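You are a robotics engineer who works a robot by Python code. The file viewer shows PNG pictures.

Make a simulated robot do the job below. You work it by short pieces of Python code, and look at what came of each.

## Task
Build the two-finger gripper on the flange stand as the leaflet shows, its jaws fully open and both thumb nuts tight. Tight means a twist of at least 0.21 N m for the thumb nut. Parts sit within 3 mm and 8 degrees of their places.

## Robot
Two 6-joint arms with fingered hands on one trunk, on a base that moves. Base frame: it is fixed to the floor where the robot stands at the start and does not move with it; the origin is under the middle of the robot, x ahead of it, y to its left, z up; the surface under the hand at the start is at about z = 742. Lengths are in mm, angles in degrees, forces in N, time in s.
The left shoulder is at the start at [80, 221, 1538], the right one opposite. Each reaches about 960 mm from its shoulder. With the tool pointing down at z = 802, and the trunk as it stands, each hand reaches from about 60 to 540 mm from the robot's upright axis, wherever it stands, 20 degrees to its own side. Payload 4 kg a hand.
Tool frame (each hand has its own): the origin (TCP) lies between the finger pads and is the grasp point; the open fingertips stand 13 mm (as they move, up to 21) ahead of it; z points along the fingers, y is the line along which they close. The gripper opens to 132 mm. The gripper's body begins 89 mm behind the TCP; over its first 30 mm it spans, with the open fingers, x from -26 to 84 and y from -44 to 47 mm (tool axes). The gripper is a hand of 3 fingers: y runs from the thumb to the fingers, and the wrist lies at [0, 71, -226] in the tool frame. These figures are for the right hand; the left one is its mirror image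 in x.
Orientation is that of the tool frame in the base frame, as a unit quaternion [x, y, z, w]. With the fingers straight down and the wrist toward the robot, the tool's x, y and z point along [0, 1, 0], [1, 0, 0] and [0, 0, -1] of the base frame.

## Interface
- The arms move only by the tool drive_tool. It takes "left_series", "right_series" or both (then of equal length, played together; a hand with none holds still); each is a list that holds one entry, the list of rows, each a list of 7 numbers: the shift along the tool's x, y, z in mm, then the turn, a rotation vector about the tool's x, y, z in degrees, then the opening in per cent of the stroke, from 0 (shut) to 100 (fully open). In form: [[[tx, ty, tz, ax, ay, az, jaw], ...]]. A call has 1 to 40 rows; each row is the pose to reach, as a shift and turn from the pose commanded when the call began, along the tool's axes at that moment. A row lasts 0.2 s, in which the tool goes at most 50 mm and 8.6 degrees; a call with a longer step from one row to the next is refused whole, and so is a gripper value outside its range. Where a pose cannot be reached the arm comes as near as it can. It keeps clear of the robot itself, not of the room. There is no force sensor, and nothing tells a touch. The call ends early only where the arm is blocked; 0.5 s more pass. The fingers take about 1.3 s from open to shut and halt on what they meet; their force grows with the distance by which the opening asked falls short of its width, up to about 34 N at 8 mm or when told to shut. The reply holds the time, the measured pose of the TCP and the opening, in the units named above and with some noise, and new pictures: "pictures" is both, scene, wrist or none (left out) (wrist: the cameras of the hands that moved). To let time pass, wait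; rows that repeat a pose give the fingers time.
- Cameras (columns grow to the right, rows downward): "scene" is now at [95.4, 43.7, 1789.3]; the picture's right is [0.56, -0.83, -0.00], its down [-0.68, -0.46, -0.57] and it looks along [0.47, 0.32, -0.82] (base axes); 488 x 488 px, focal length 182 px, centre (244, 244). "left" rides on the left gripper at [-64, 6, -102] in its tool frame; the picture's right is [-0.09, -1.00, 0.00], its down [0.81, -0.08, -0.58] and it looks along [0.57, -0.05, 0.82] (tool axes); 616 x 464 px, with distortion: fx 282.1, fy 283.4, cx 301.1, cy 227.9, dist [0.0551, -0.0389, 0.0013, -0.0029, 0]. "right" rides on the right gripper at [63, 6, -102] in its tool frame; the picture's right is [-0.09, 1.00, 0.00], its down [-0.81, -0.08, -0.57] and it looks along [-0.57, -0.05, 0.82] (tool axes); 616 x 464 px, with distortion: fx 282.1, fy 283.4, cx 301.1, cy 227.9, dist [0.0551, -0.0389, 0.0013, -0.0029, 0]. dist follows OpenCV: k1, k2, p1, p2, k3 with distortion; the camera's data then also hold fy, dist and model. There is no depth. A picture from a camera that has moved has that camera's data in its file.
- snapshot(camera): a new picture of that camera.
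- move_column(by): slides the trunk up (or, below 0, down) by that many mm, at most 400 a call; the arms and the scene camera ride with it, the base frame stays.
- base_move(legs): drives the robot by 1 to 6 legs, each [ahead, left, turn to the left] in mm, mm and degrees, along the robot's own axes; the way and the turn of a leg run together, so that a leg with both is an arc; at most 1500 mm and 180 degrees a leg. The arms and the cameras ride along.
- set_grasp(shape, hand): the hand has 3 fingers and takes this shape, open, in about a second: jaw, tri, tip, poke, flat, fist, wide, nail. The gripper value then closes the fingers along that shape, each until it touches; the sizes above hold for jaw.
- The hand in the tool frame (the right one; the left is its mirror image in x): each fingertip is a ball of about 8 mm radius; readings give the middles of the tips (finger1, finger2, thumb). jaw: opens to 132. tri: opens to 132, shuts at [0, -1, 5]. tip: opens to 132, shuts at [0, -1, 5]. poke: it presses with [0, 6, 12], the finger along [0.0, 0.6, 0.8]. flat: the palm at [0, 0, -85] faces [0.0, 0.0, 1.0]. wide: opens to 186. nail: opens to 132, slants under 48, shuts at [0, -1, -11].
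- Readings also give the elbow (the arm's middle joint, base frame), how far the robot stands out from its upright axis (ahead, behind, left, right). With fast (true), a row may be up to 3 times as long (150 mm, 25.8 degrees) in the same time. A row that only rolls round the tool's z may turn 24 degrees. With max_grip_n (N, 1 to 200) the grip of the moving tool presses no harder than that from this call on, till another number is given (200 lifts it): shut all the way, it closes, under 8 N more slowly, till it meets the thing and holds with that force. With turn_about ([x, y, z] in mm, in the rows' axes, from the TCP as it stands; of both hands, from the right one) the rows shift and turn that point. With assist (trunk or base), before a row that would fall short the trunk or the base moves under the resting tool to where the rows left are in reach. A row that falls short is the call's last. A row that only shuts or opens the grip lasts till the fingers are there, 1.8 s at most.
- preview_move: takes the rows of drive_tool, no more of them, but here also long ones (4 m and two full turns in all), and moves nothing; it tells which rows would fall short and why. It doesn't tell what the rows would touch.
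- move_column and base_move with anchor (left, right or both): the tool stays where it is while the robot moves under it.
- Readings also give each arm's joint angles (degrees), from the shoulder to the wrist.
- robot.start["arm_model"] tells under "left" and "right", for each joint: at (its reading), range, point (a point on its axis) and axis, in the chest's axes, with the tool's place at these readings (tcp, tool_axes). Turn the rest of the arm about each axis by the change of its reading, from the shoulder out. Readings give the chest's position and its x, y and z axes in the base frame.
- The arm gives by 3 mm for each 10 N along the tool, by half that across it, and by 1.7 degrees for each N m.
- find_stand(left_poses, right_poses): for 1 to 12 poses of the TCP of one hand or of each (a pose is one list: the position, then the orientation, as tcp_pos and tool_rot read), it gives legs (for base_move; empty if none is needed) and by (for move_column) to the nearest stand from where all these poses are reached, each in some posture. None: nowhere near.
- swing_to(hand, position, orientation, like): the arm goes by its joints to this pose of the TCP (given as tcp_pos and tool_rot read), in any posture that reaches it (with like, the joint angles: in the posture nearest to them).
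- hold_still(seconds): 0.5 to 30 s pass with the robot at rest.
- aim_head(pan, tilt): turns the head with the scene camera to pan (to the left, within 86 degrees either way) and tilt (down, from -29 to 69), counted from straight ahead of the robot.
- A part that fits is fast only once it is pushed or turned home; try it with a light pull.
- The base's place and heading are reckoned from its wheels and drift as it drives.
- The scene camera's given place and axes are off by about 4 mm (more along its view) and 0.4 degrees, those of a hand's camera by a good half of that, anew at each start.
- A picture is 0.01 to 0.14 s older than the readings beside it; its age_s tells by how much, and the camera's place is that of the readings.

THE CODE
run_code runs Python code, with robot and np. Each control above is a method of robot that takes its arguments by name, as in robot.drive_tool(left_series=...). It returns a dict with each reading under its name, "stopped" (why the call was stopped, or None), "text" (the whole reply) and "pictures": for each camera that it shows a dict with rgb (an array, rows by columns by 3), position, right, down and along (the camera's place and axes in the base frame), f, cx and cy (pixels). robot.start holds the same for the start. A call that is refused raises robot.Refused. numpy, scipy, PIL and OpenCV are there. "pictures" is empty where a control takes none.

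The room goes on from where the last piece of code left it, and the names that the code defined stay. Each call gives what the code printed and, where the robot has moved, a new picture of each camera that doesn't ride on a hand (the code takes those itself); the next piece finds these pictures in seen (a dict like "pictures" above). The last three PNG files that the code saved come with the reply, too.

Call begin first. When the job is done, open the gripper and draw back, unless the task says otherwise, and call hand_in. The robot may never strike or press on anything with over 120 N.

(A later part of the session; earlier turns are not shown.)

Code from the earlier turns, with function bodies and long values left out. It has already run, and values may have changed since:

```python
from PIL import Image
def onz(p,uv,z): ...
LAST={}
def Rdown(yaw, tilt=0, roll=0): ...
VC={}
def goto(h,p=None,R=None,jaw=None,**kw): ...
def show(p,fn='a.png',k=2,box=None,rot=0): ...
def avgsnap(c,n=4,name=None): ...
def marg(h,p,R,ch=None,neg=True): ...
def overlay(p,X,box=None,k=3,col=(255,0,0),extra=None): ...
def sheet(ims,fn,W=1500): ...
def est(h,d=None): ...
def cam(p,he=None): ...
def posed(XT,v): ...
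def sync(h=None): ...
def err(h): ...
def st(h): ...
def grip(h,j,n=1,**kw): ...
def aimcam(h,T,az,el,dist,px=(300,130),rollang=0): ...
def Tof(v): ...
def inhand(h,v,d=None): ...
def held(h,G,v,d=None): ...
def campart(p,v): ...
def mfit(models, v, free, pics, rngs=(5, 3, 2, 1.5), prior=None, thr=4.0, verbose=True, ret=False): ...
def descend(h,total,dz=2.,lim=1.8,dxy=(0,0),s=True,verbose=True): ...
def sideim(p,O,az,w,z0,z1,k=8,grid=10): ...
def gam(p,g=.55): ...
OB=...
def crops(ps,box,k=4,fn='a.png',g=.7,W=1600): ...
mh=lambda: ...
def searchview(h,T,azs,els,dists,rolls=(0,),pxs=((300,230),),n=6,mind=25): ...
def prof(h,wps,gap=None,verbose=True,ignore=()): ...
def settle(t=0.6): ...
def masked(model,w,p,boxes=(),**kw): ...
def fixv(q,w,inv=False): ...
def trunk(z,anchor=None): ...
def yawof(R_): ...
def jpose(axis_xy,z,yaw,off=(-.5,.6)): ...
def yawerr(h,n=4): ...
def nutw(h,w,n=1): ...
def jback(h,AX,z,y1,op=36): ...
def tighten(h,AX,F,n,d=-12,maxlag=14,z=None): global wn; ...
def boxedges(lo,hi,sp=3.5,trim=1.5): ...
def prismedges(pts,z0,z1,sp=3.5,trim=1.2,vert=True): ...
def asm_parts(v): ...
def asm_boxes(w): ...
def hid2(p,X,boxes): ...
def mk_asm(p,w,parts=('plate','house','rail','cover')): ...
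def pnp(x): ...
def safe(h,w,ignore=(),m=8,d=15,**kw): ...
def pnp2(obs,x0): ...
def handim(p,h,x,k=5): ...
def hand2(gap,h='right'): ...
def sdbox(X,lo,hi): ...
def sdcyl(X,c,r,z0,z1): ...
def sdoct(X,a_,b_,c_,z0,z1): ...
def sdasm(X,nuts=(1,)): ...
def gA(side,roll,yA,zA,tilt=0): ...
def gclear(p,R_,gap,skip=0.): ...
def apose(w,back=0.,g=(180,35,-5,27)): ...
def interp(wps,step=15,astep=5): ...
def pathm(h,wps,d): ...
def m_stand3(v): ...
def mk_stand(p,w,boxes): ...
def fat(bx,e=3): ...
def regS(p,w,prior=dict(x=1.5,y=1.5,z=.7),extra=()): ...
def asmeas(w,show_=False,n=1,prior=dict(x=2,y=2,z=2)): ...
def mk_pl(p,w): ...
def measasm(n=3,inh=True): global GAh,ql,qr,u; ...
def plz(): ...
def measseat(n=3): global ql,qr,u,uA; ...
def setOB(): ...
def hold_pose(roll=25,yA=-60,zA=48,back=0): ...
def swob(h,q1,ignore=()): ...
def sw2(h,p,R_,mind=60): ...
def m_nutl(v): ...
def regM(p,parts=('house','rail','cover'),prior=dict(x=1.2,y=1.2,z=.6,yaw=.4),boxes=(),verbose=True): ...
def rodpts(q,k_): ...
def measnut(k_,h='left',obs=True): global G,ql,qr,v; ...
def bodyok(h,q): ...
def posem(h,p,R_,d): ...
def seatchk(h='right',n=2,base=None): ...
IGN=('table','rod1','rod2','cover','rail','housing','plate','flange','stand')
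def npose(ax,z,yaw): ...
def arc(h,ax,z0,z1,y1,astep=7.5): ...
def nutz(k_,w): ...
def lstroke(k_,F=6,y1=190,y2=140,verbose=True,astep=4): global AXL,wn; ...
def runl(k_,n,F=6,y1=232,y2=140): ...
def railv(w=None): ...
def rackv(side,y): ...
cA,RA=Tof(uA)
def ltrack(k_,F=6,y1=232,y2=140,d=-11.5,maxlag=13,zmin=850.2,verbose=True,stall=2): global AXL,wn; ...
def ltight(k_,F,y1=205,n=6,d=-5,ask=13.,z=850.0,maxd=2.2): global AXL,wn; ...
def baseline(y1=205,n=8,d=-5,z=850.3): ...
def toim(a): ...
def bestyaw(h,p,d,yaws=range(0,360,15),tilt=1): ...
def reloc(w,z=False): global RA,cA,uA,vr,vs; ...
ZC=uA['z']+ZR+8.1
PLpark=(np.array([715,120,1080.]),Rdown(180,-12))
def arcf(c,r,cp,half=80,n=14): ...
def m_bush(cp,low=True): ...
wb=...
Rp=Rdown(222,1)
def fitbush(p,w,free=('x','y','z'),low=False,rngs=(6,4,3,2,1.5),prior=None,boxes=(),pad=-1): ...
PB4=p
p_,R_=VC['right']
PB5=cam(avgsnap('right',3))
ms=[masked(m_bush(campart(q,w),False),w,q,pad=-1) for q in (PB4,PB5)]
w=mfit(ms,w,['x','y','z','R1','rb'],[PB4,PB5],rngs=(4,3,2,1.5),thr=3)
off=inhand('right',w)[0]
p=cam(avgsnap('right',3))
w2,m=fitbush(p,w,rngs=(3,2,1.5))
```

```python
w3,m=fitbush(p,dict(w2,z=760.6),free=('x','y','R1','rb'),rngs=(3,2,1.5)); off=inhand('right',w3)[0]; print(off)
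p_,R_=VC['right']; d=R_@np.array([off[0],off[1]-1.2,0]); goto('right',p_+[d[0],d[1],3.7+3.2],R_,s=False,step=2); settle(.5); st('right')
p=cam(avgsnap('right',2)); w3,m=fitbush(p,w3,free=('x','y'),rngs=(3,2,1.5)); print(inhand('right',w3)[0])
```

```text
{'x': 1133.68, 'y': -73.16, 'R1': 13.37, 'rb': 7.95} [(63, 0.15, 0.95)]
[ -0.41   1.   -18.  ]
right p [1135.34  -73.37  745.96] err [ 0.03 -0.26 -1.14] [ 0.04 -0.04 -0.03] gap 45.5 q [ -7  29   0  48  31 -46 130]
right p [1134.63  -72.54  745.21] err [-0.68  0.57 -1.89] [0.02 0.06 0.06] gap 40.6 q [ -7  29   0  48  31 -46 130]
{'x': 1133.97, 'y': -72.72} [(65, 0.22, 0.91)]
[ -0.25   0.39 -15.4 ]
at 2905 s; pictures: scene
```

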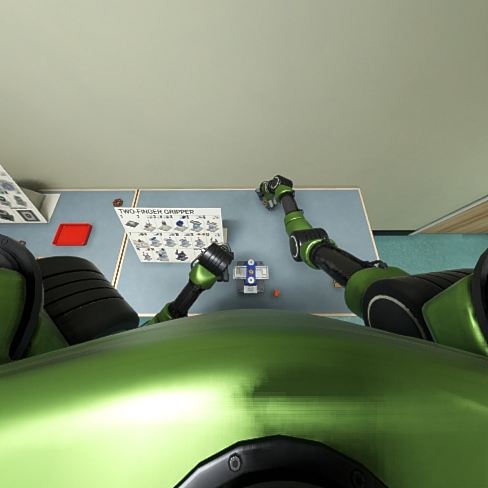

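```python
p_,R_=VC['right']; goto('right',p_+[0,0,.9],R_,s=False,step=2,quiet=True); settle(.8); st('right')
print(grip('right',12/1.32,max_grip_n=6)); settle(.6); st('right')
p=cam(avgsnap('right',3)); w4,m=fitbush(p,w3,free=('x','y','z'),rngs=(3,2,1.5)); print(inhand('right',w4)[0]); im1=overlay(gam(p,.7),posed(m(w4),w4)[0],k=4,box=(200,160,420,320))
G=inhand('right',w4); p_,R_=VC['right']; goto('right',p_+[0,0,6],R_,s=False,step=3,quiet=True); settle(2); st('right')
p=cam(avgsnap('right',3)); w5,m=fitbush(p,held('right',G,w4),free=('x','y','z','rx','ry'),rngs=(3,2,1.5)); print(inhand('right',w5)[0]); im2=overlay(gam(p,.7),posed(m(w5),w5)[0],k=4,box=(200,160,420,320))
sheet([im1,im2],'a.png',1900); print(LAST['right_fingertips'])
```

```text
right p [1134.83  -73.58  745.21] err [-0.47 -0.47 -2.79] [ 0.02  0.06 -0.04] gap 40.2 q [ -7  29   0  48  31 -46 130]
(21.1, array([[ 12. ,  18.1, -12.2],
       [-11.7,  19.9, -11.1],
       [ -0.6, -17.8, -13.1]]))
right p [1134.52  -72.56  745.29] err [-0.78  0.55 -2.72] [0.02 0.06 0.06] gap 20.5 q [ -7  29   0  48  31 -46 130]
{'x': 1133.35, 'y': -74.13, 'z': 761.65} [(61, 0.23, 0.84)]
[  0.44   1.69 -16.39]
right p [1135.04  -73.52  751.87] err [-0.26 -0.41 -2.13] [ 0.02  0.05 -0.01] gap 20.0 q [ -7  29   0  50  30 -47 131]
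{'x': 1133.73, 'y': -74.76, 'z': 767.46, 'rx': 2.62, 'ry': 0.06} [(60, 0.13, 0.87)]
[  0.1    1.58 -15.61]
[[12.1, 18.6, -10.8], [-12.6, 17.7, -10.4], [-0.6, -17.8, -13.1]]
at 2911 s; pictures: scene, a.png
```

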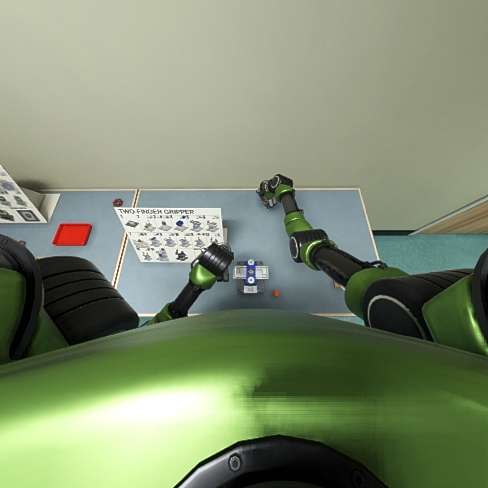

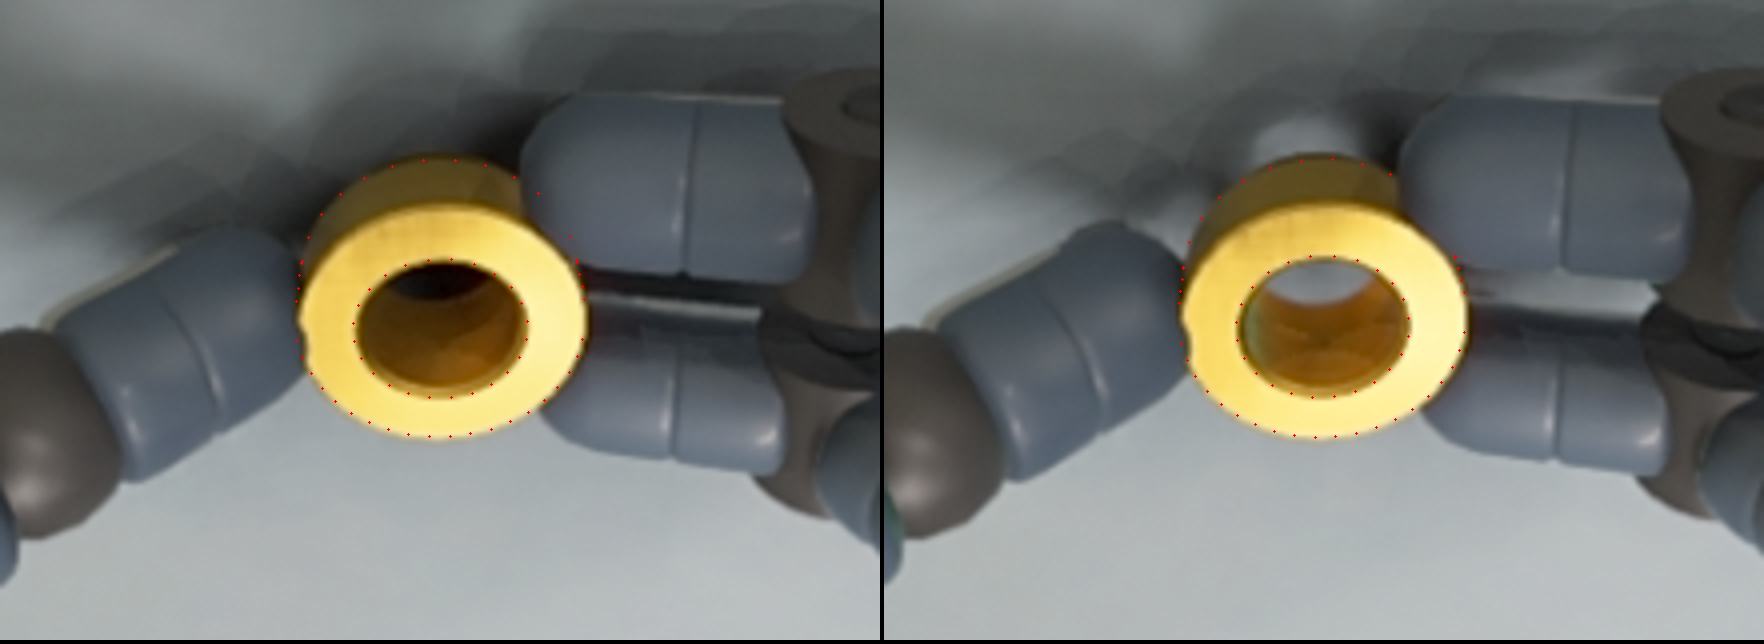

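```python
ims=[]
for i in range(3):
    settle(4); p=cam(avgsnap('right',2)); G=inhand('right',w5); w5,m=fitbush(p,w5,free=('x','y','z','rx','ry'),rngs=(3,2,1.5)); print(inhand('right',w5)[0],LAST['right_finger_gap'],LAST['right_fingertips'])
overlay(gam(p,.7),posed(m(w5),w5)[0],k=4,box=(200,160,420,320)).save('a.png')
```

```text
{'x': 1133.72, 'y': -74.73, 'z': 767.43, 'rx': 2.52, 'ry': 0.28} [(59, 0.15, 0.86)]
[  0.07   1.57 -15.58] 20.0 [[12.1, 18.6, -10.8], [-12.6, 17.7, -10.4], [-0.6, -17.8, -13.1]]
{'x': 1133.68, 'y': -74.46, 'z': 767.75, 'rx': -0.46, 'ry': -0.93} [(59, 0.09, 0.9)]
[ -0.15   1.42 -15.9 ] 20.4 [[12.2, 17.2, -12.6], [-12.6, 17.7, -10.4], [0.7, -17.9, -12.3]]
{'x': 1133.74, 'y': -74.78, 'z': 767.62, 'rx': 1.59, 'ry': -0.08} [(58, 0.12, 0.88)]
[  0.12   1.59 -15.77] 20.4 [[12.1, 18.6, -10.7], [-12.6, 17.7, -10.4], [0.7, -17.9, -12.3]]
at 2923 s; pictures: scene, a.png
```

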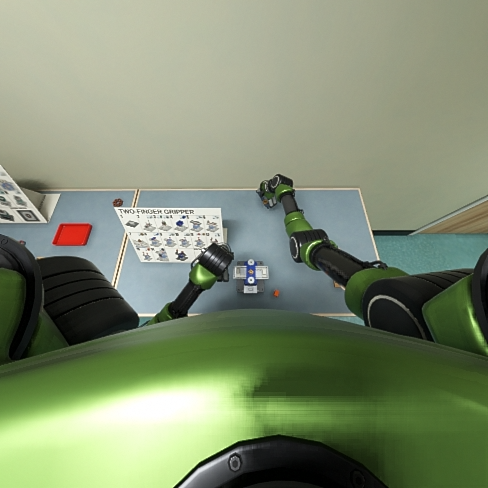

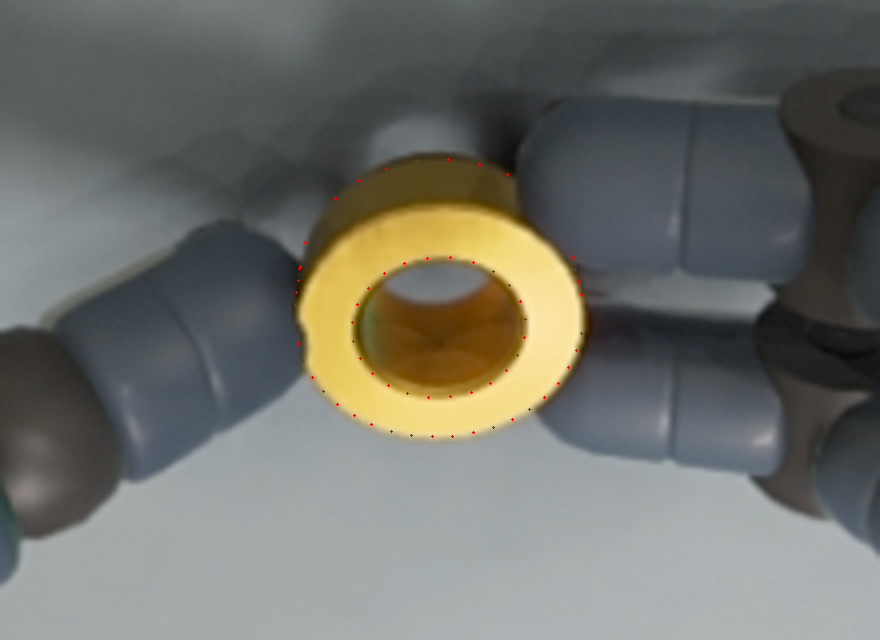

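```python
wb=dict(w5); GB=inhand('right',w5); del OB['bush']
p_,R_=est('right')
safe('right',[(p_+[0,0,40],R_),(np.array([930,-120,800.]),Rdown(250,1))],step=20,astep=4,m=5)
trunk(1578)
print(LAST['right_finger_gap'])
safe('right',[(np.array([800,-110,900.]),Rdown(270,1))],step=20,astep=4)
P,R_=aimcam('left',np.r_[cA[:2],855.],112,22,235,(300,230),0); print(P,marg('left',P,R_))
print(prof('left',[(np.array([700,120,950.]),Rdown(180,1)),(P,R_)]))
```

```text
margin 32.0 leaflet 28 obst 9 j6 50 q [ -1.  -2.   0. 101.  38. -83. 111.]
armdist 168
right p [ 929.18 -119.65  798.95] err [-0.82  0.35 -1.05] [ 0.06 -0.05 -0.09] gap 20.4 q [  0  -3   0 100  38 -82 110]
chest [ 461.28   27.23 1577.1 ] [-830.0, 10.0] epoch 34
left p [ 716.01  117.53 1081.14] err [0. 0. 0.] [-0.  0. -0.] gap 34.1 q [ -41  -26    0  138  -18  -90 -143]
right p [ 929.86 -119.72  983.08] err [0. 0. 0.] [ 0.  0. -0.] gap 20.4 q [  0  -3   0 100  38 -82 111]
epoch 34 4 [ 459.16   28.05 1577.82]
20.4
margin 32.0 leaflet 179 obst 69 j6 82 q [ -2. -17.   0.  99.  41. -83.  87.]
armdist 184
right p [ 800.39 -110.36  901.1 ] err [ 0.39 -0.36  1.1 ] [-0.09 -0.04  0.06] gap 20.4 q [ -2 -17   0 100  41 -83  86]
[678.97 112.55 891.95] (np.float64(23.10396688348976), array([-47.08, -42.9 ,   0.  , 104.89, -55.15, -29.89, -59.87]))
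margin 10.8 leaflet 130 obst 41 j6 30 q [-47. -43.   0. 105. -55. -30. -60.]
43.30792117578858
at 2932 s; pictures: scene
```

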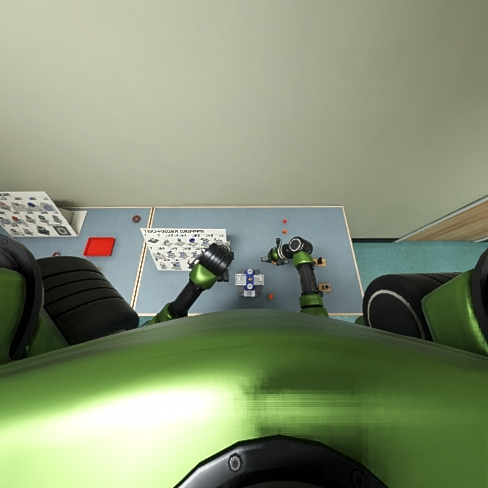

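```python
PLo=(P,R_); safe('left',[(np.array([700,120,950.]),Rdown(180,1)),PLo],d=30); grip('left',75/1.32)
# hand pose for bush top at given height
def bushpose(zt,yaw=270,xy=None,G=None):
    G=G or GB; xy=cA[:2] if xy is None else xy; R_=Rdown(yaw,1); return np.r_[xy,zt]-R_@G[0],R_
W_=[bushpose(912),bushpose(893)]
safe('right',W_,ignore=IGN,step=15,astep=4,d=28); settle(.8)
pr_=regM(cam(avgsnap('right',3))); pl_=regM(cam(avgsnap('left',3)))
sheet([Image.fromarray(gam(x,.7)['rgb']).resize((924,696),Image.BICUBIC) for x in (pl_,pr_)],'a.png',1900)
```

```text
margin 10.8 leaflet 130 obst 41 j6 30 q [-47. -43.   0. 105. -55. -30. -60.]
armdist 162
left p [678.31 114.83 891.24] err [-0.66  2.28 -0.71] [0.07 0.02 0.02] gap 34.1 q [-51 -43   0 105 -57 -33 -56]
margin 33.7 leaflet 137 obst 24 j6 58 q [-35. -21.   0.  98.  39. -58. 110.]
armdist 49
right p [719.95  12.78 875.65] err [-0.41  0.3  -1.61] [0.11 0.02 0.03] gap 20.2 q [-36 -22   0  98  40 -57 110]
regM right [ 0.77 -0.7  -0.  ] -0.09 303
regM left [-0.48 -0.68 -0.4 ] -0.2 405
at 2940 s; pictures: scene, a.png
```

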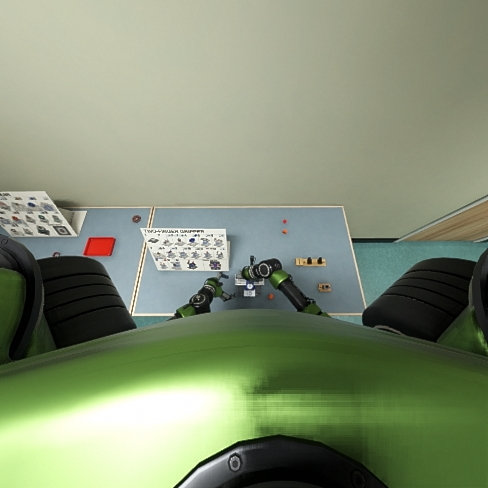

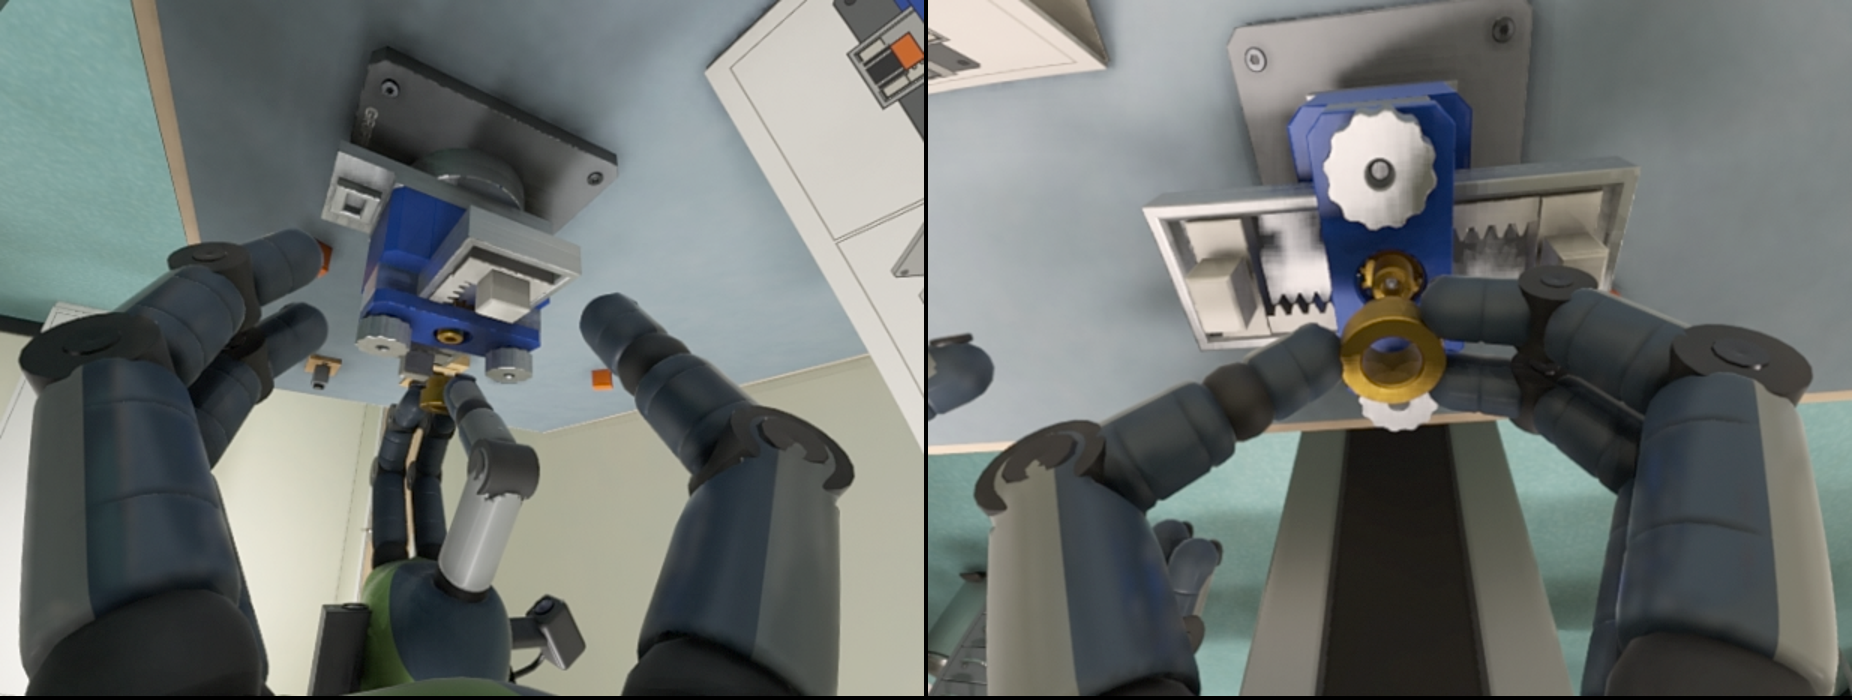

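```python
def seebush(w,free=('x','y','z','rx','ry'),n=3):
    global pr_,pl_
    pr_=regM(cam(avgsnap('right',n)),verbose=False,boxes=[(w,(-14,-14,-17),(14,14,1))]); pl_=regM(cam(avgsnap('left',n)),verbose=False)
    w=fixv(pr_,w)
    ms=[masked(m_bush(campart(pr_,w),False),w,pr_,pad=-1),masked(m_bush(campart(pl_,w),True),w,pl_,pad=0)]
    w=mfit(ms,w,list(free),[pr_,pl_],rngs=(3,2,1.5),thr=3,prior=dict(rx=2,ry=2) if 'rx' in free else None)
    sheet([overlay(gam(q,.6),posed(m(w),w)[0],k=k,box=b) for q,m,k,b in zip((pr_,pl_),ms,(5,9),((230,160,390,300),(245,195,345,285)))],'a.png',1900)
    print('rel',(Tof(w)[0]-np.r_[cA[:2],ZC]).round(2),'shift',pr_['shift'].round(2)); return w
wb.update(R2=10.6,H1=8.,H2=8.)
w=seebush(held('right',GB,wb))
d=np.r_[cA[:2],872]-Tof(w)[0]; sync('right'); p_,R_=VC['right']; goto('right',p_+d,R_,s=False,step=4); settle(.6)
w=seebush(held('right',GB,wb))
```

```text
{'x': 720.02, 'y': 10.59, 'z': 890.75, 'rx': 1.49, 'ry': -0.55} [(57, 0.24, 0.82), (42, 0.71, 0.45)]
rel [-0.47 -0.02 42.55] shift [ 0.77 -0.73  0.07]
right p [720.6   13.05 858.06] err [ 0.28 -0.03  1.04] [-0.07  0.08  0.01] gap 20.2 q [-36 -20   0  94  41 -55 107]
{'x': 720.8, 'y': 10.88, 'z': 873.0, 'rx': 1.09, 'ry': 0.04} [(59, 0.23, 0.68), (42, 0.44, 0.64)]
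rel [ 0.31  0.27 24.8 ] shift [ 1.36 -0.59  0.69]
at 2942 s; pictures: scene, a.png
```

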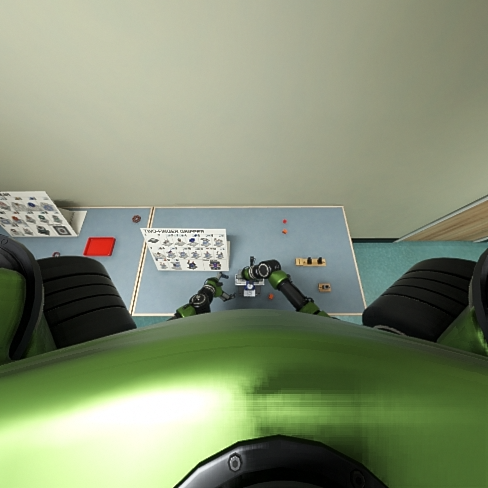

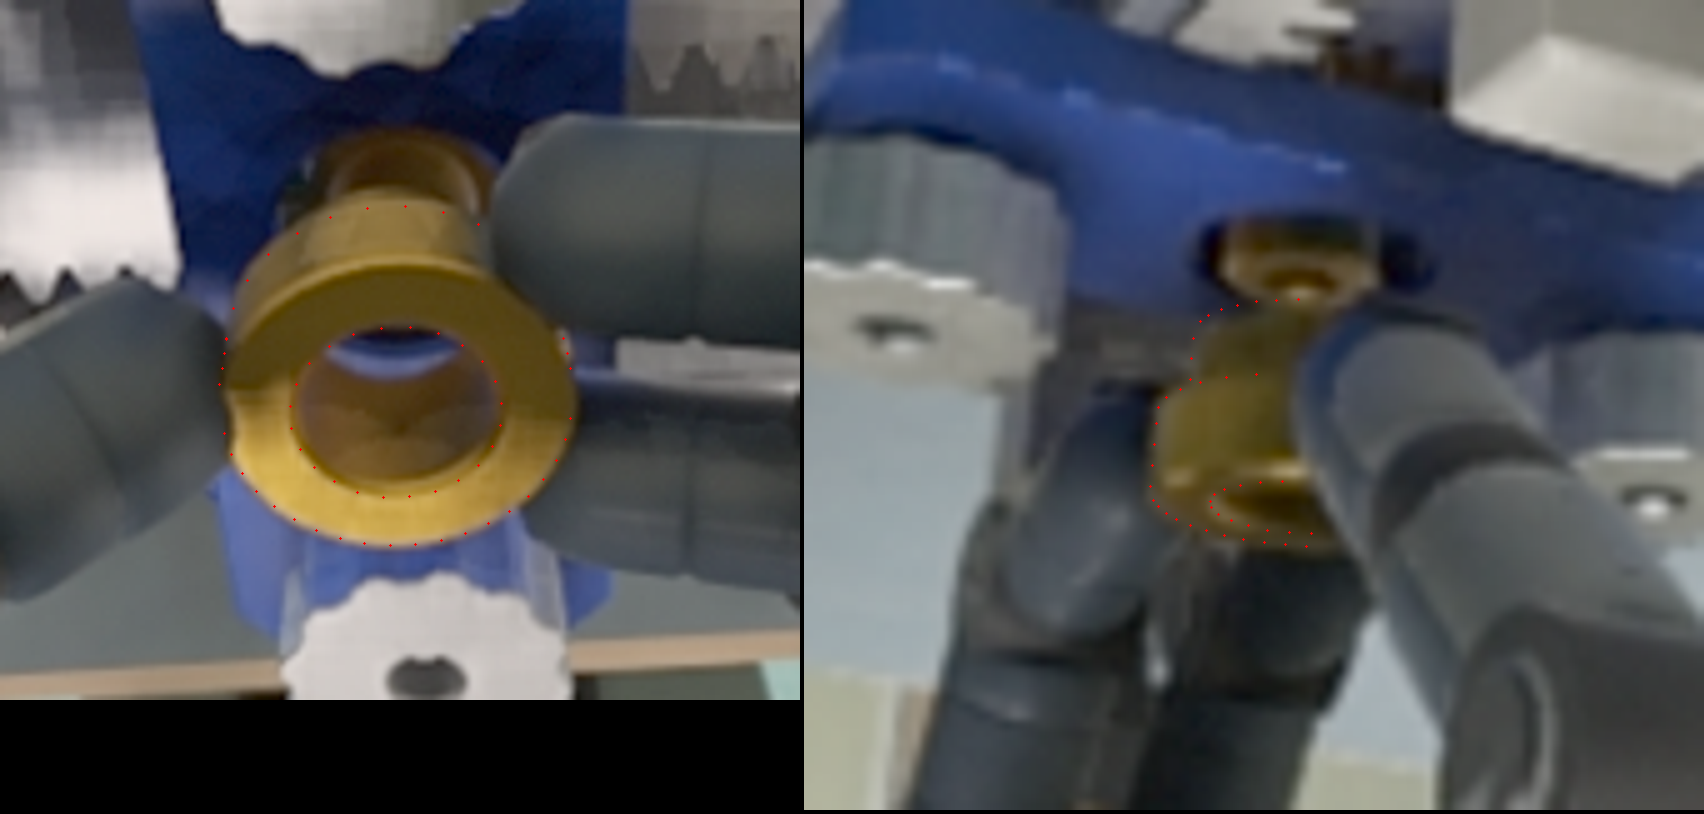

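```python
p_,R_=VC['right']; goto('right',p_+[-.1,-.5,-5.5],R_,s=False,step=2,quiet=True); settle(.6); st('right')
w=seebush(held('right',GB,wb),free=('x','y','z')); e0=err('right')[0]
d=np.r_[cA[:2]+[.1,-.3],0]-np.r_[w['x'],w['y'],0]; print(d)
ok=descend('right',9,1.3,max(e0[2],0)+1.7,dxy=np.clip(d[:2]*.7,-.6,.6),s=False)
w=seebush(held('right',GB,wb),free=('x','y','z'))
```

```text
right p [720.67  12.13 852.79] err [ 0.44 -0.45  1.27] [-0.03 -0.    0.04] gap 20.2 q [-35 -20   0  93  41 -54 106]
{'x': 720.56, 'y': 9.41, 'z': 867.58} [(55, 0.2, 0.78), (43, 0.65, 0.49)]
rel [ 0.07 -1.2  19.38] shift [ 0.98 -1.    0.47]
[0.03 0.9  0.  ]
down 1.3 z 852.03 err [ 1.6  -0.19  1.81] [ 0.05 -0.08 -0.04] 20.2
down 2.6 z 850.13 err [ 1.24 -0.51  1.2 ] [-0.02 -0.05  0.09] 20.2
down 3.9 z 848.3 err [0.42 0.02 0.68] [-0.04  0.03  0.07] 17.9
down 5.2 z 847.2 err [ 0.68 -0.49  0.88] [-0.02 -0.02 -0.03] 18.0
down 6.5 z 846.7 err [ 0.24 -0.42  1.68] [-0.01 -0.02  0.09] 14.4
down 7.8 z 846.86 err [0.68 0.68 3.14] [ 0.17 -0.07  0.04] 13.5
{'x': 721.69, 'y': 10.65, 'z': 863.24} [(18, 0.68, 0.44), (32, 0.68, 0.44)]
rel [ 1.2   0.04 15.04] shift [ 0.91 -0.61  0.66]
at 2952 s; pictures: scene, a.png
```

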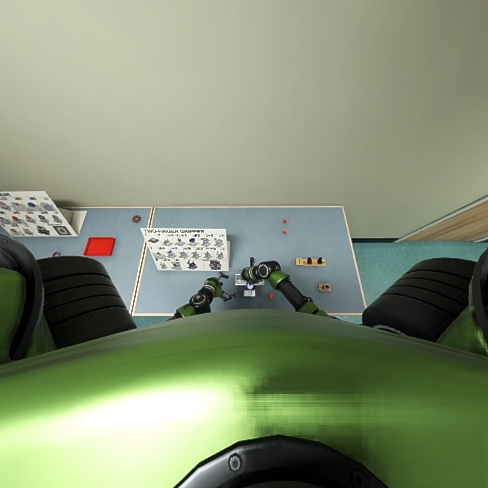

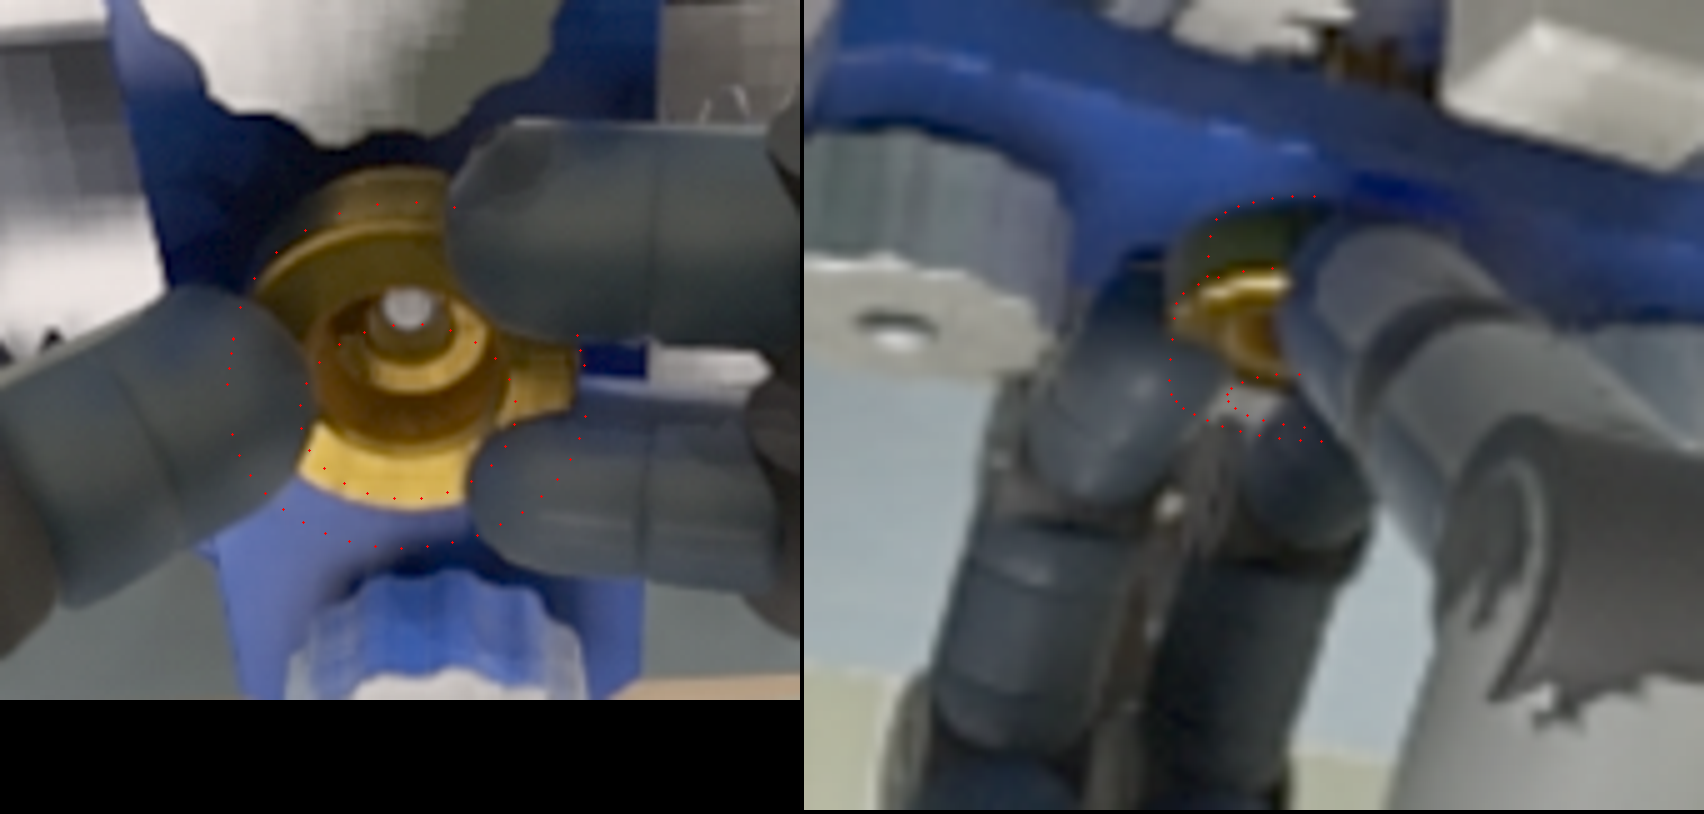

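```python
p_,R_=VC['right']; goto('right',p_+[0,0,4],R_,s=False,step=2,quiet=True); grip('right',45/1.32); settle(.5)
goto('right',p_+[0,0,25],R_,s=False,step=4); settle(.5)
wb.update(x=cA[0],y=cA[1],z=ZC+8,rx=0,ry=0)
def seeb2(w,n=3):
    global pr_,pl_
    pr_=regM(cam(avgsnap('right',n)),verbose=False,boxes=[(w,(-14,-14,-17),(14,14,1))]); pl_=regM(cam(avgsnap('left',n)),verbose=False)
    ms=[masked(m_bush(campart(q,w),False),w,q,pad=-1) for q in (pr_,pl_)]
    w=mfit(ms,w,['x','y','z','rx','ry'],[pr_,pl_],rngs=(3,2,1.5),thr=3,prior=dict(rx=2,ry=2))
    sheet([overlay(gam(q,.6),posed(m(w),w)[0],k=k,box=b) for q,m,k,b in zip((pr_,pl_),ms,(5,9),((230,120,390,260),(245,185,345,275)))],'a.png',1900)
    print('rel',(Tof(w)[0]-np.r_[cA[:2],ZC]).round(2)); return w
wb=seeb2(wb)
```

```text
right p [722.09  13.04 870.39] err [ 1.85 -0.13  1.66] [ 0.01 -0.07 -0.03] gap 45.5 q [-35 -21   0  97  40 -56 108]
{'x': 720.88, 'y': 10.56, 'z': 857.13, 'rx': -0.32, 'ry': 0.06} [(56, 0.14, 0.8), (64, 0.25, 0.78)]
rel [ 0.4  -0.05  8.93]
at 2957 s; pictures: scene, a.png
```

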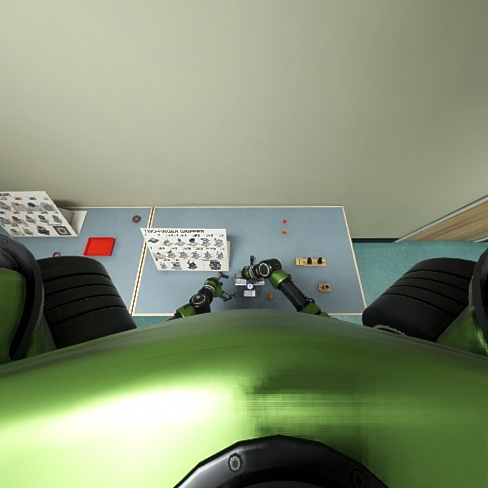

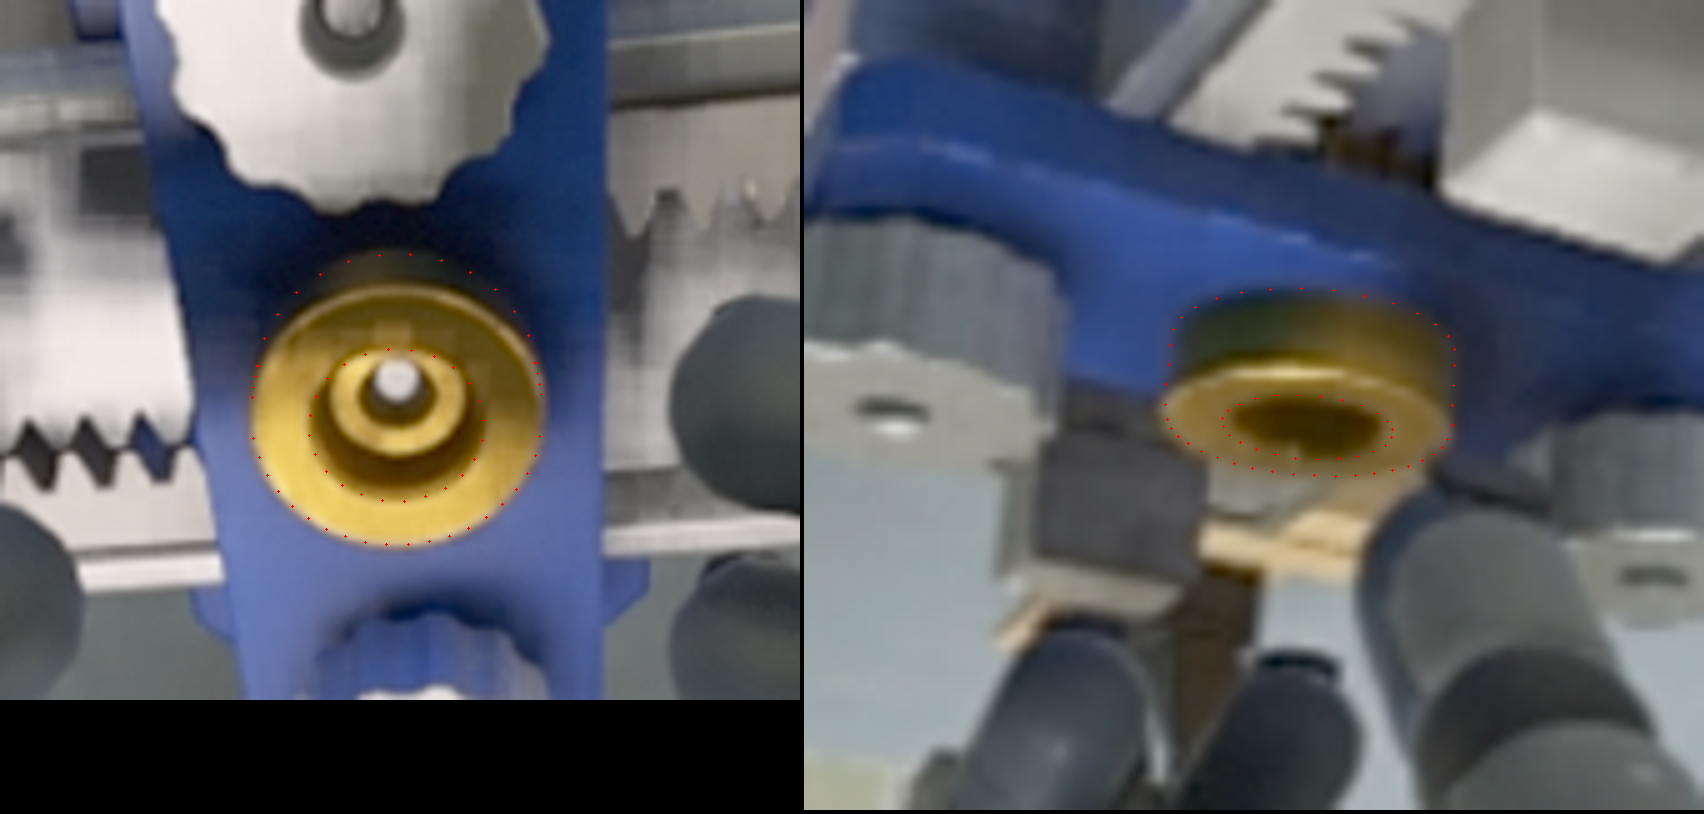

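```python
print(grip('right',1/1.32,max_grip_n=20)); 
sh=pr_['shift']; R_=Rdown(270,1); P=np.r_[np.array([wb['x'],wb['y']])-sh[:2],862]-R_@[0,3.,0]
sync('right'); goto('right',P,R_,s=False,step=4); settle(.5); e0=err('right')[0]; print(e0)
ok=descend('right',16,1.5,e0[2]+4.6,dxy=-e0[:2]*.7,s=False); print(LAST['right_fingertips'])
pl_=cam(avgsnap('left',2)); crops([pl_],(230,160,380,290),6,'b.png')
p_,R_=VC['right']; goto('right',p_+[0,0,28],R_,s=False,step=5); grip('right',45/1.32); settle(.5)
wb=seeb2(wb)
```

```text
(0.1, array([[ 12.4,   2.7, -11.8],
       [-12.3,   2.2, -11.7],
       [  0.3,  -4.8, -13.5]]))
right p [719.67  13.96 860.7 ] err [-1.09 -0.32 -1.35] [0.17 0.05 0.13] gap 0.1 q [-36 -21   0  95  41 -55 108]
[-1.09 -0.32 -1.35]
down 1.5 z 859.45 err [-1.64 -0.35 -1.11] [0.19 0.06 0.06] 0.1
down 3.0 z 858.15 err [-1.63 -0.28 -0.9 ] [0.18 0.07 0.12] 0.1
down 4.5 z 857.07 err [-1.93 -0.47 -0.48] [0.2  0.08 0.04] 0.1
down 6.0 z 856.08 err [-0.03  0.39  0.03] [ 0.25  0.01 -0.  ] 0.1
down 7.5 z 853.87 err [-1.14 -0.22 -0.69] [0.23 0.04 0.12] 0.1
down 9.0 z 853.3 err [-1.22 -0.54  0.25] [ 0.2  -0.03  0.13] 0.1
down 10.5 z 852.7 err [-1.81 -1.06  1.14] [0.15 0.05 0.13] 0.1
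down 12.0 z 852.14 err [-0.75 -0.98  2.08] [ 0.24 -0.1   0.02] 0.1
down 13.5 z 852.17 err [-0.71 -0.96  3.62] [ 0.24 -0.18  0.1 ] 0.1
[[12.6, 1.1, -14.2], [-11.6, 1.1, -14.1], [0.0, -1.5, -15.7]]
right p [720.36  14.31 874.87] err [-1.16 -0.19 -1.68] [ 0.2  -0.05  0.16] gap 0.1 q [-36 -21   0  98  40 -57 109]
{'x': 720.96, 'y': 10.71, 'z': 857.04, 'rx': -0.2, 'ry': -0.13} [(55, 0.15, 0.87), (63, 0.29, 0.73)]
rel [0.47 0.09 8.84]
at 2985 s; pictures: scene, b.png, a.png
```

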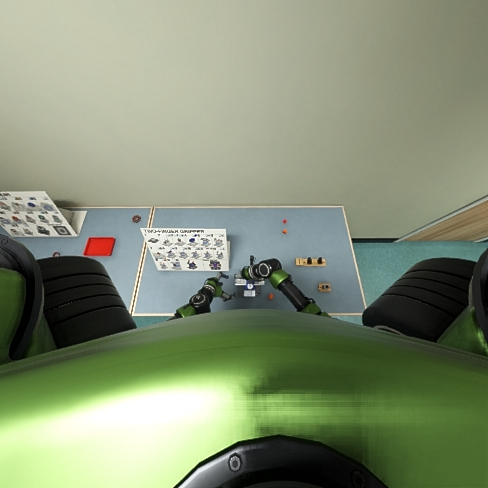

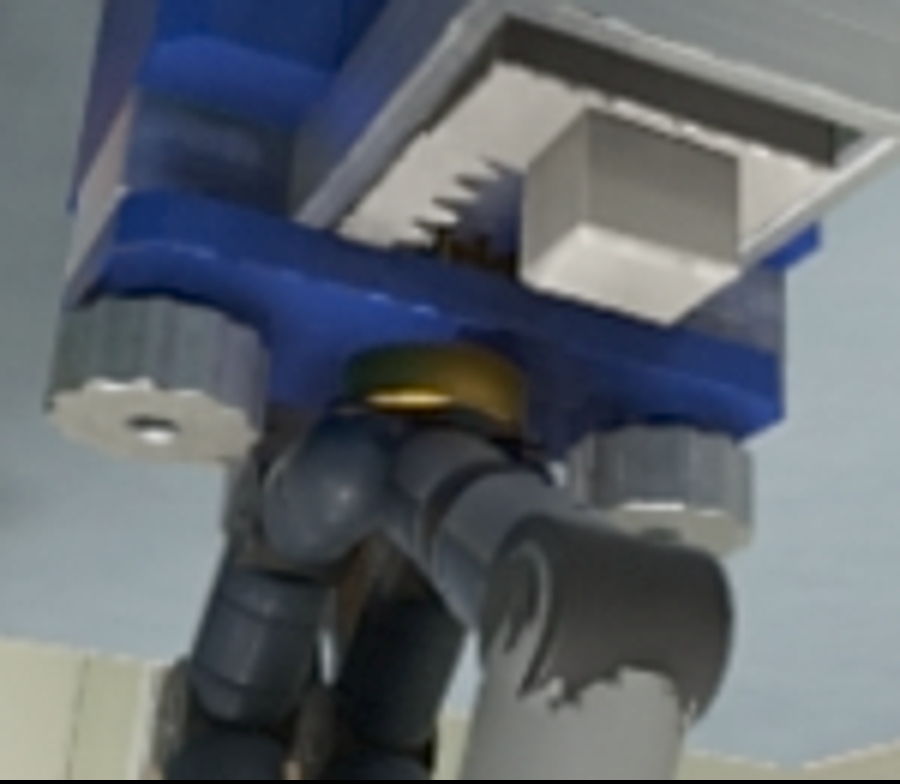

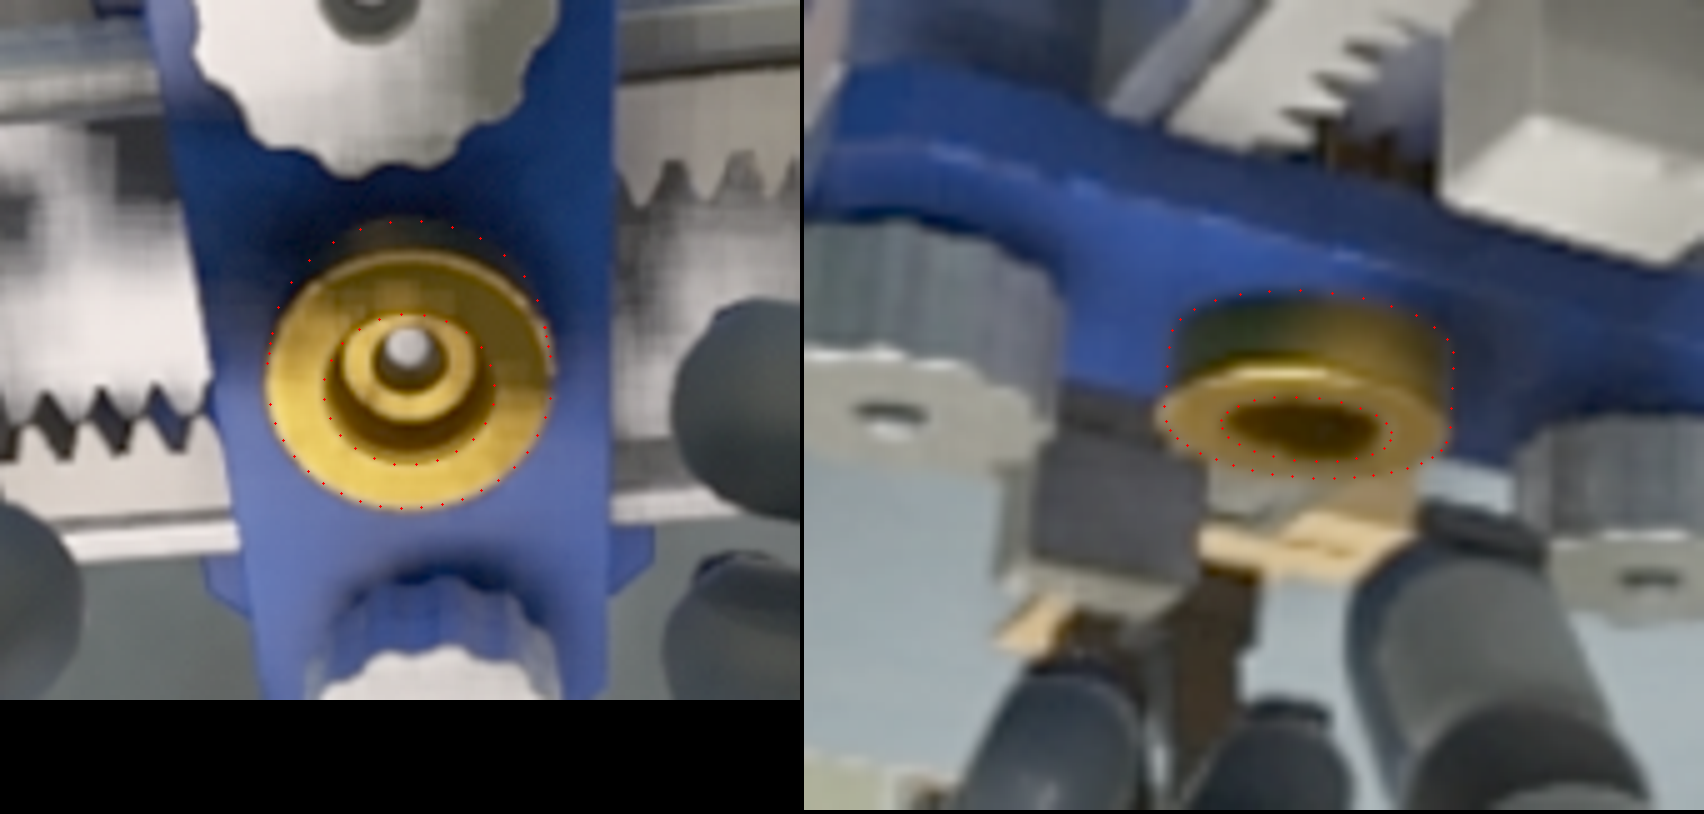

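```python
wbush=dict(wb); OB['bushA']=(cA[0]-14,cA[0]+14,cA[1]-14,cA[1]+14,857); IGN=IGN+('bushA',)
p_,R_=est('right'); safe('right',[(p_+[0,0,35],R_),(np.array([850,-130,940.]),Rdown(250,1)),(np.array([1000,-200,1010.]),Rdown(235,1))],ignore=IGN)
safe('left',[(np.array([700,120,950.]),Rdown(180,1)),PLpark])
trunk(1410)
safe('right',[(np.array([1105,-225,810.]),Rdown(225,1))]); settle(.5)
p=cam(avgsnap('right',4)); PC1=p; show(gam(p,.7),'a.png',2)
```

```text
margin 33.5 leaflet 135 obst 20 j6 58 q [  9.   7.   0.  93.  37. -82. 117.]
armdist 47
right p [1000.88 -201.51 1012.26] err [ 0.88 -1.51  2.26] [-0.06 -0.03 -0.08] gap 45.1 q [ 10   6   0  95  37 -82 117]
margin 9.2 leaflet 115 obst 52 j6 34 q [ -39.  -26.    0.  138.  -17.  -89. -144.]
armdist 201
left p [ 715.59  116.74 1079.83] err [ 0.59 -3.26 -0.17] [-0.16 -0.32 -0.16] gap 73.5 q [ -41  -26    0  138  -18  -89 -142]
chest [ 462.33   28.14 1409.1 ] [-662.0, 178.0] epoch 35
left p [715.2  116.03 912.  ] err [0. 0. 0.] [ 0.  0. -0.] gap 73.5 q [ -41  -26    0  138  -18  -90 -142]
right p [1001.27 -201.12  843.87] err [0. 0. 0.] [0. 0. 0.] gap 45.1 q [ 10   6   0  95  37 -82 116]
epoch 35 5 [ 459.47   28.03 1410.54]
margin 34.6 leaflet 55 obst 27 j6 67 q [  9.  22.   0.  67.  35. -67. 118.]
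armdist 218
right p [1104.91 -225.17  810.75] err [-0.09 -0.17  0.75] [-0.34 -0.11  0.06] gap 45.1 q [ 10  22   0  68  35 -67 118]
at 2997 s; pictures: scene, a.png
```

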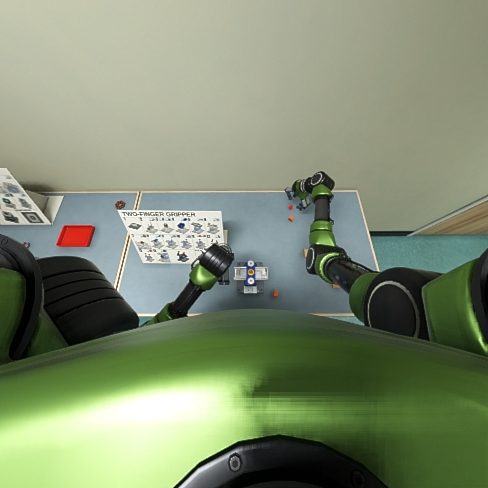

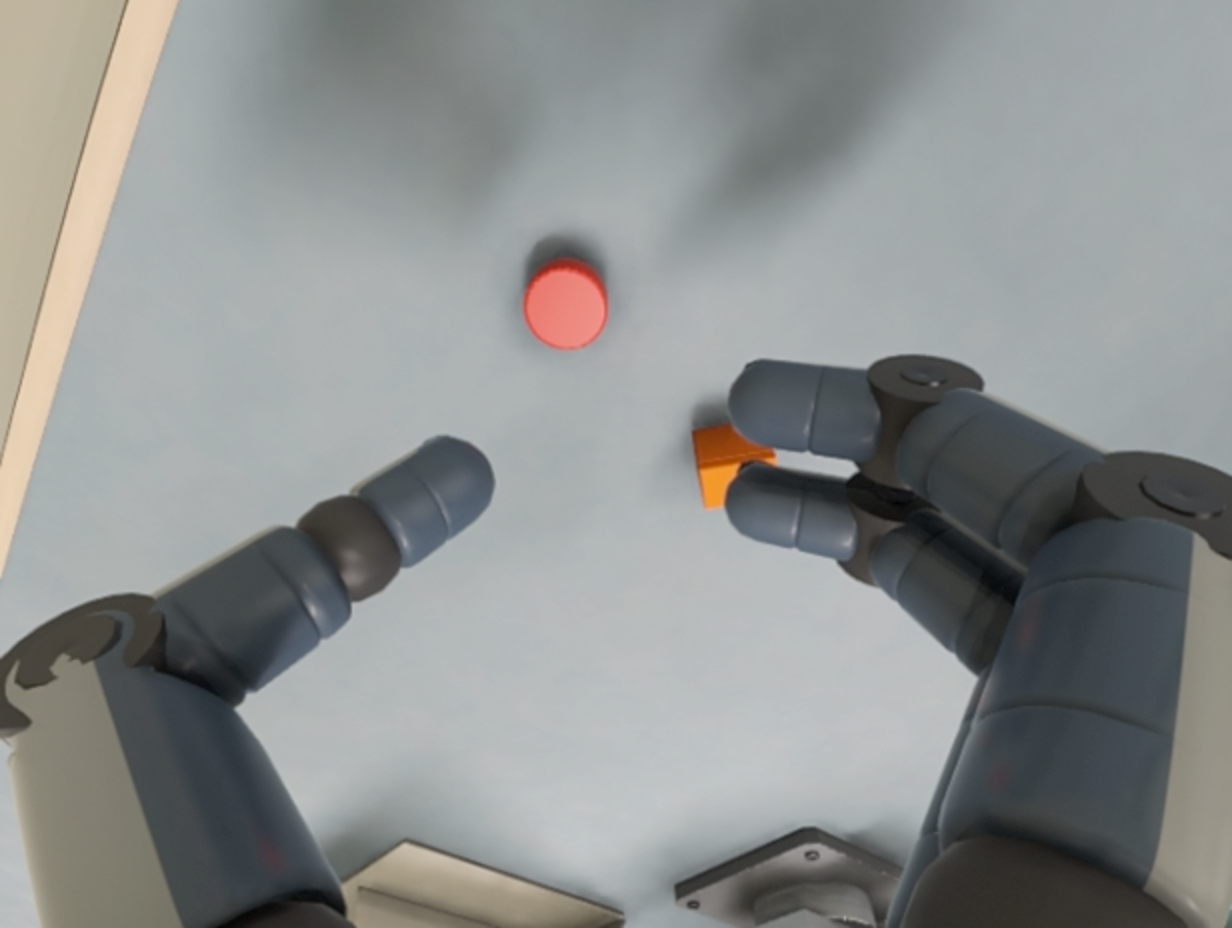

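```python
cc=np.array(onz(p,[[283,153]],759)).reshape(-1)[:3]; print(cc)
OB['cap']=(cc[0]-13,cc[0]+13,cc[1]-13,cc[1]+13,761)
out=searchview('right',np.r_[cc[:2],750],azs=(250,270,285),els=(18,22),dists=(150,170),rolls=(0,-20),pxs=((300,150),(270,150)),n=6,mind=12)
mg,key,P,R_,q=out[0]
safe('right',[(P+[0,0,25],R_),(P,R_)]); settle(.5)
p=cam(avgsnap('right',4)); PC2=p
sheet([Image.fromarray(gam(p,.7)['rgb']),sideim(gam(p,.6),cc,np.degrees(np.arctan2(*(p['position']-cc)[[1,0]])),22,732,768,k=22,grid=2)],'a.png',1900)
```

```text
[1119.53 -224.45  759.  ]
22 (250, 18, 170, 0, (270, 150)) [1095. -261.  791.] [ 27.  27.   0.  42.  69. -53. 150.]
20 (250, 18, 170, 0, (300, 150)) [1106. -265.  790.] [ 26.  24.   0.  46.  69. -47. 152.]
16 (250, 22, 170, 0, (270, 150)) [1096. -258.  794.] [ 26.  25.   0.  48.  62. -52. 156.]
14 (250, 22, 170, 0, (300, 150)) [1107. -262.  793.] [ 25.  22.   0.  52.  62. -46. 158.]
margin 14.9 leaflet 57 obst 12 j6 53 q [ 27.  27.   0.  42.  69. -53. 150.]
armdist 225
right p [1096.64 -262.37  790.21] err [ 1.93 -1.06 -1.22] [ 0.3  -0.09 -0.17] gap 45.1 q [ 27  27   0  40  70 -53 149]
at 3000 s; pictures: scene, a.png
```

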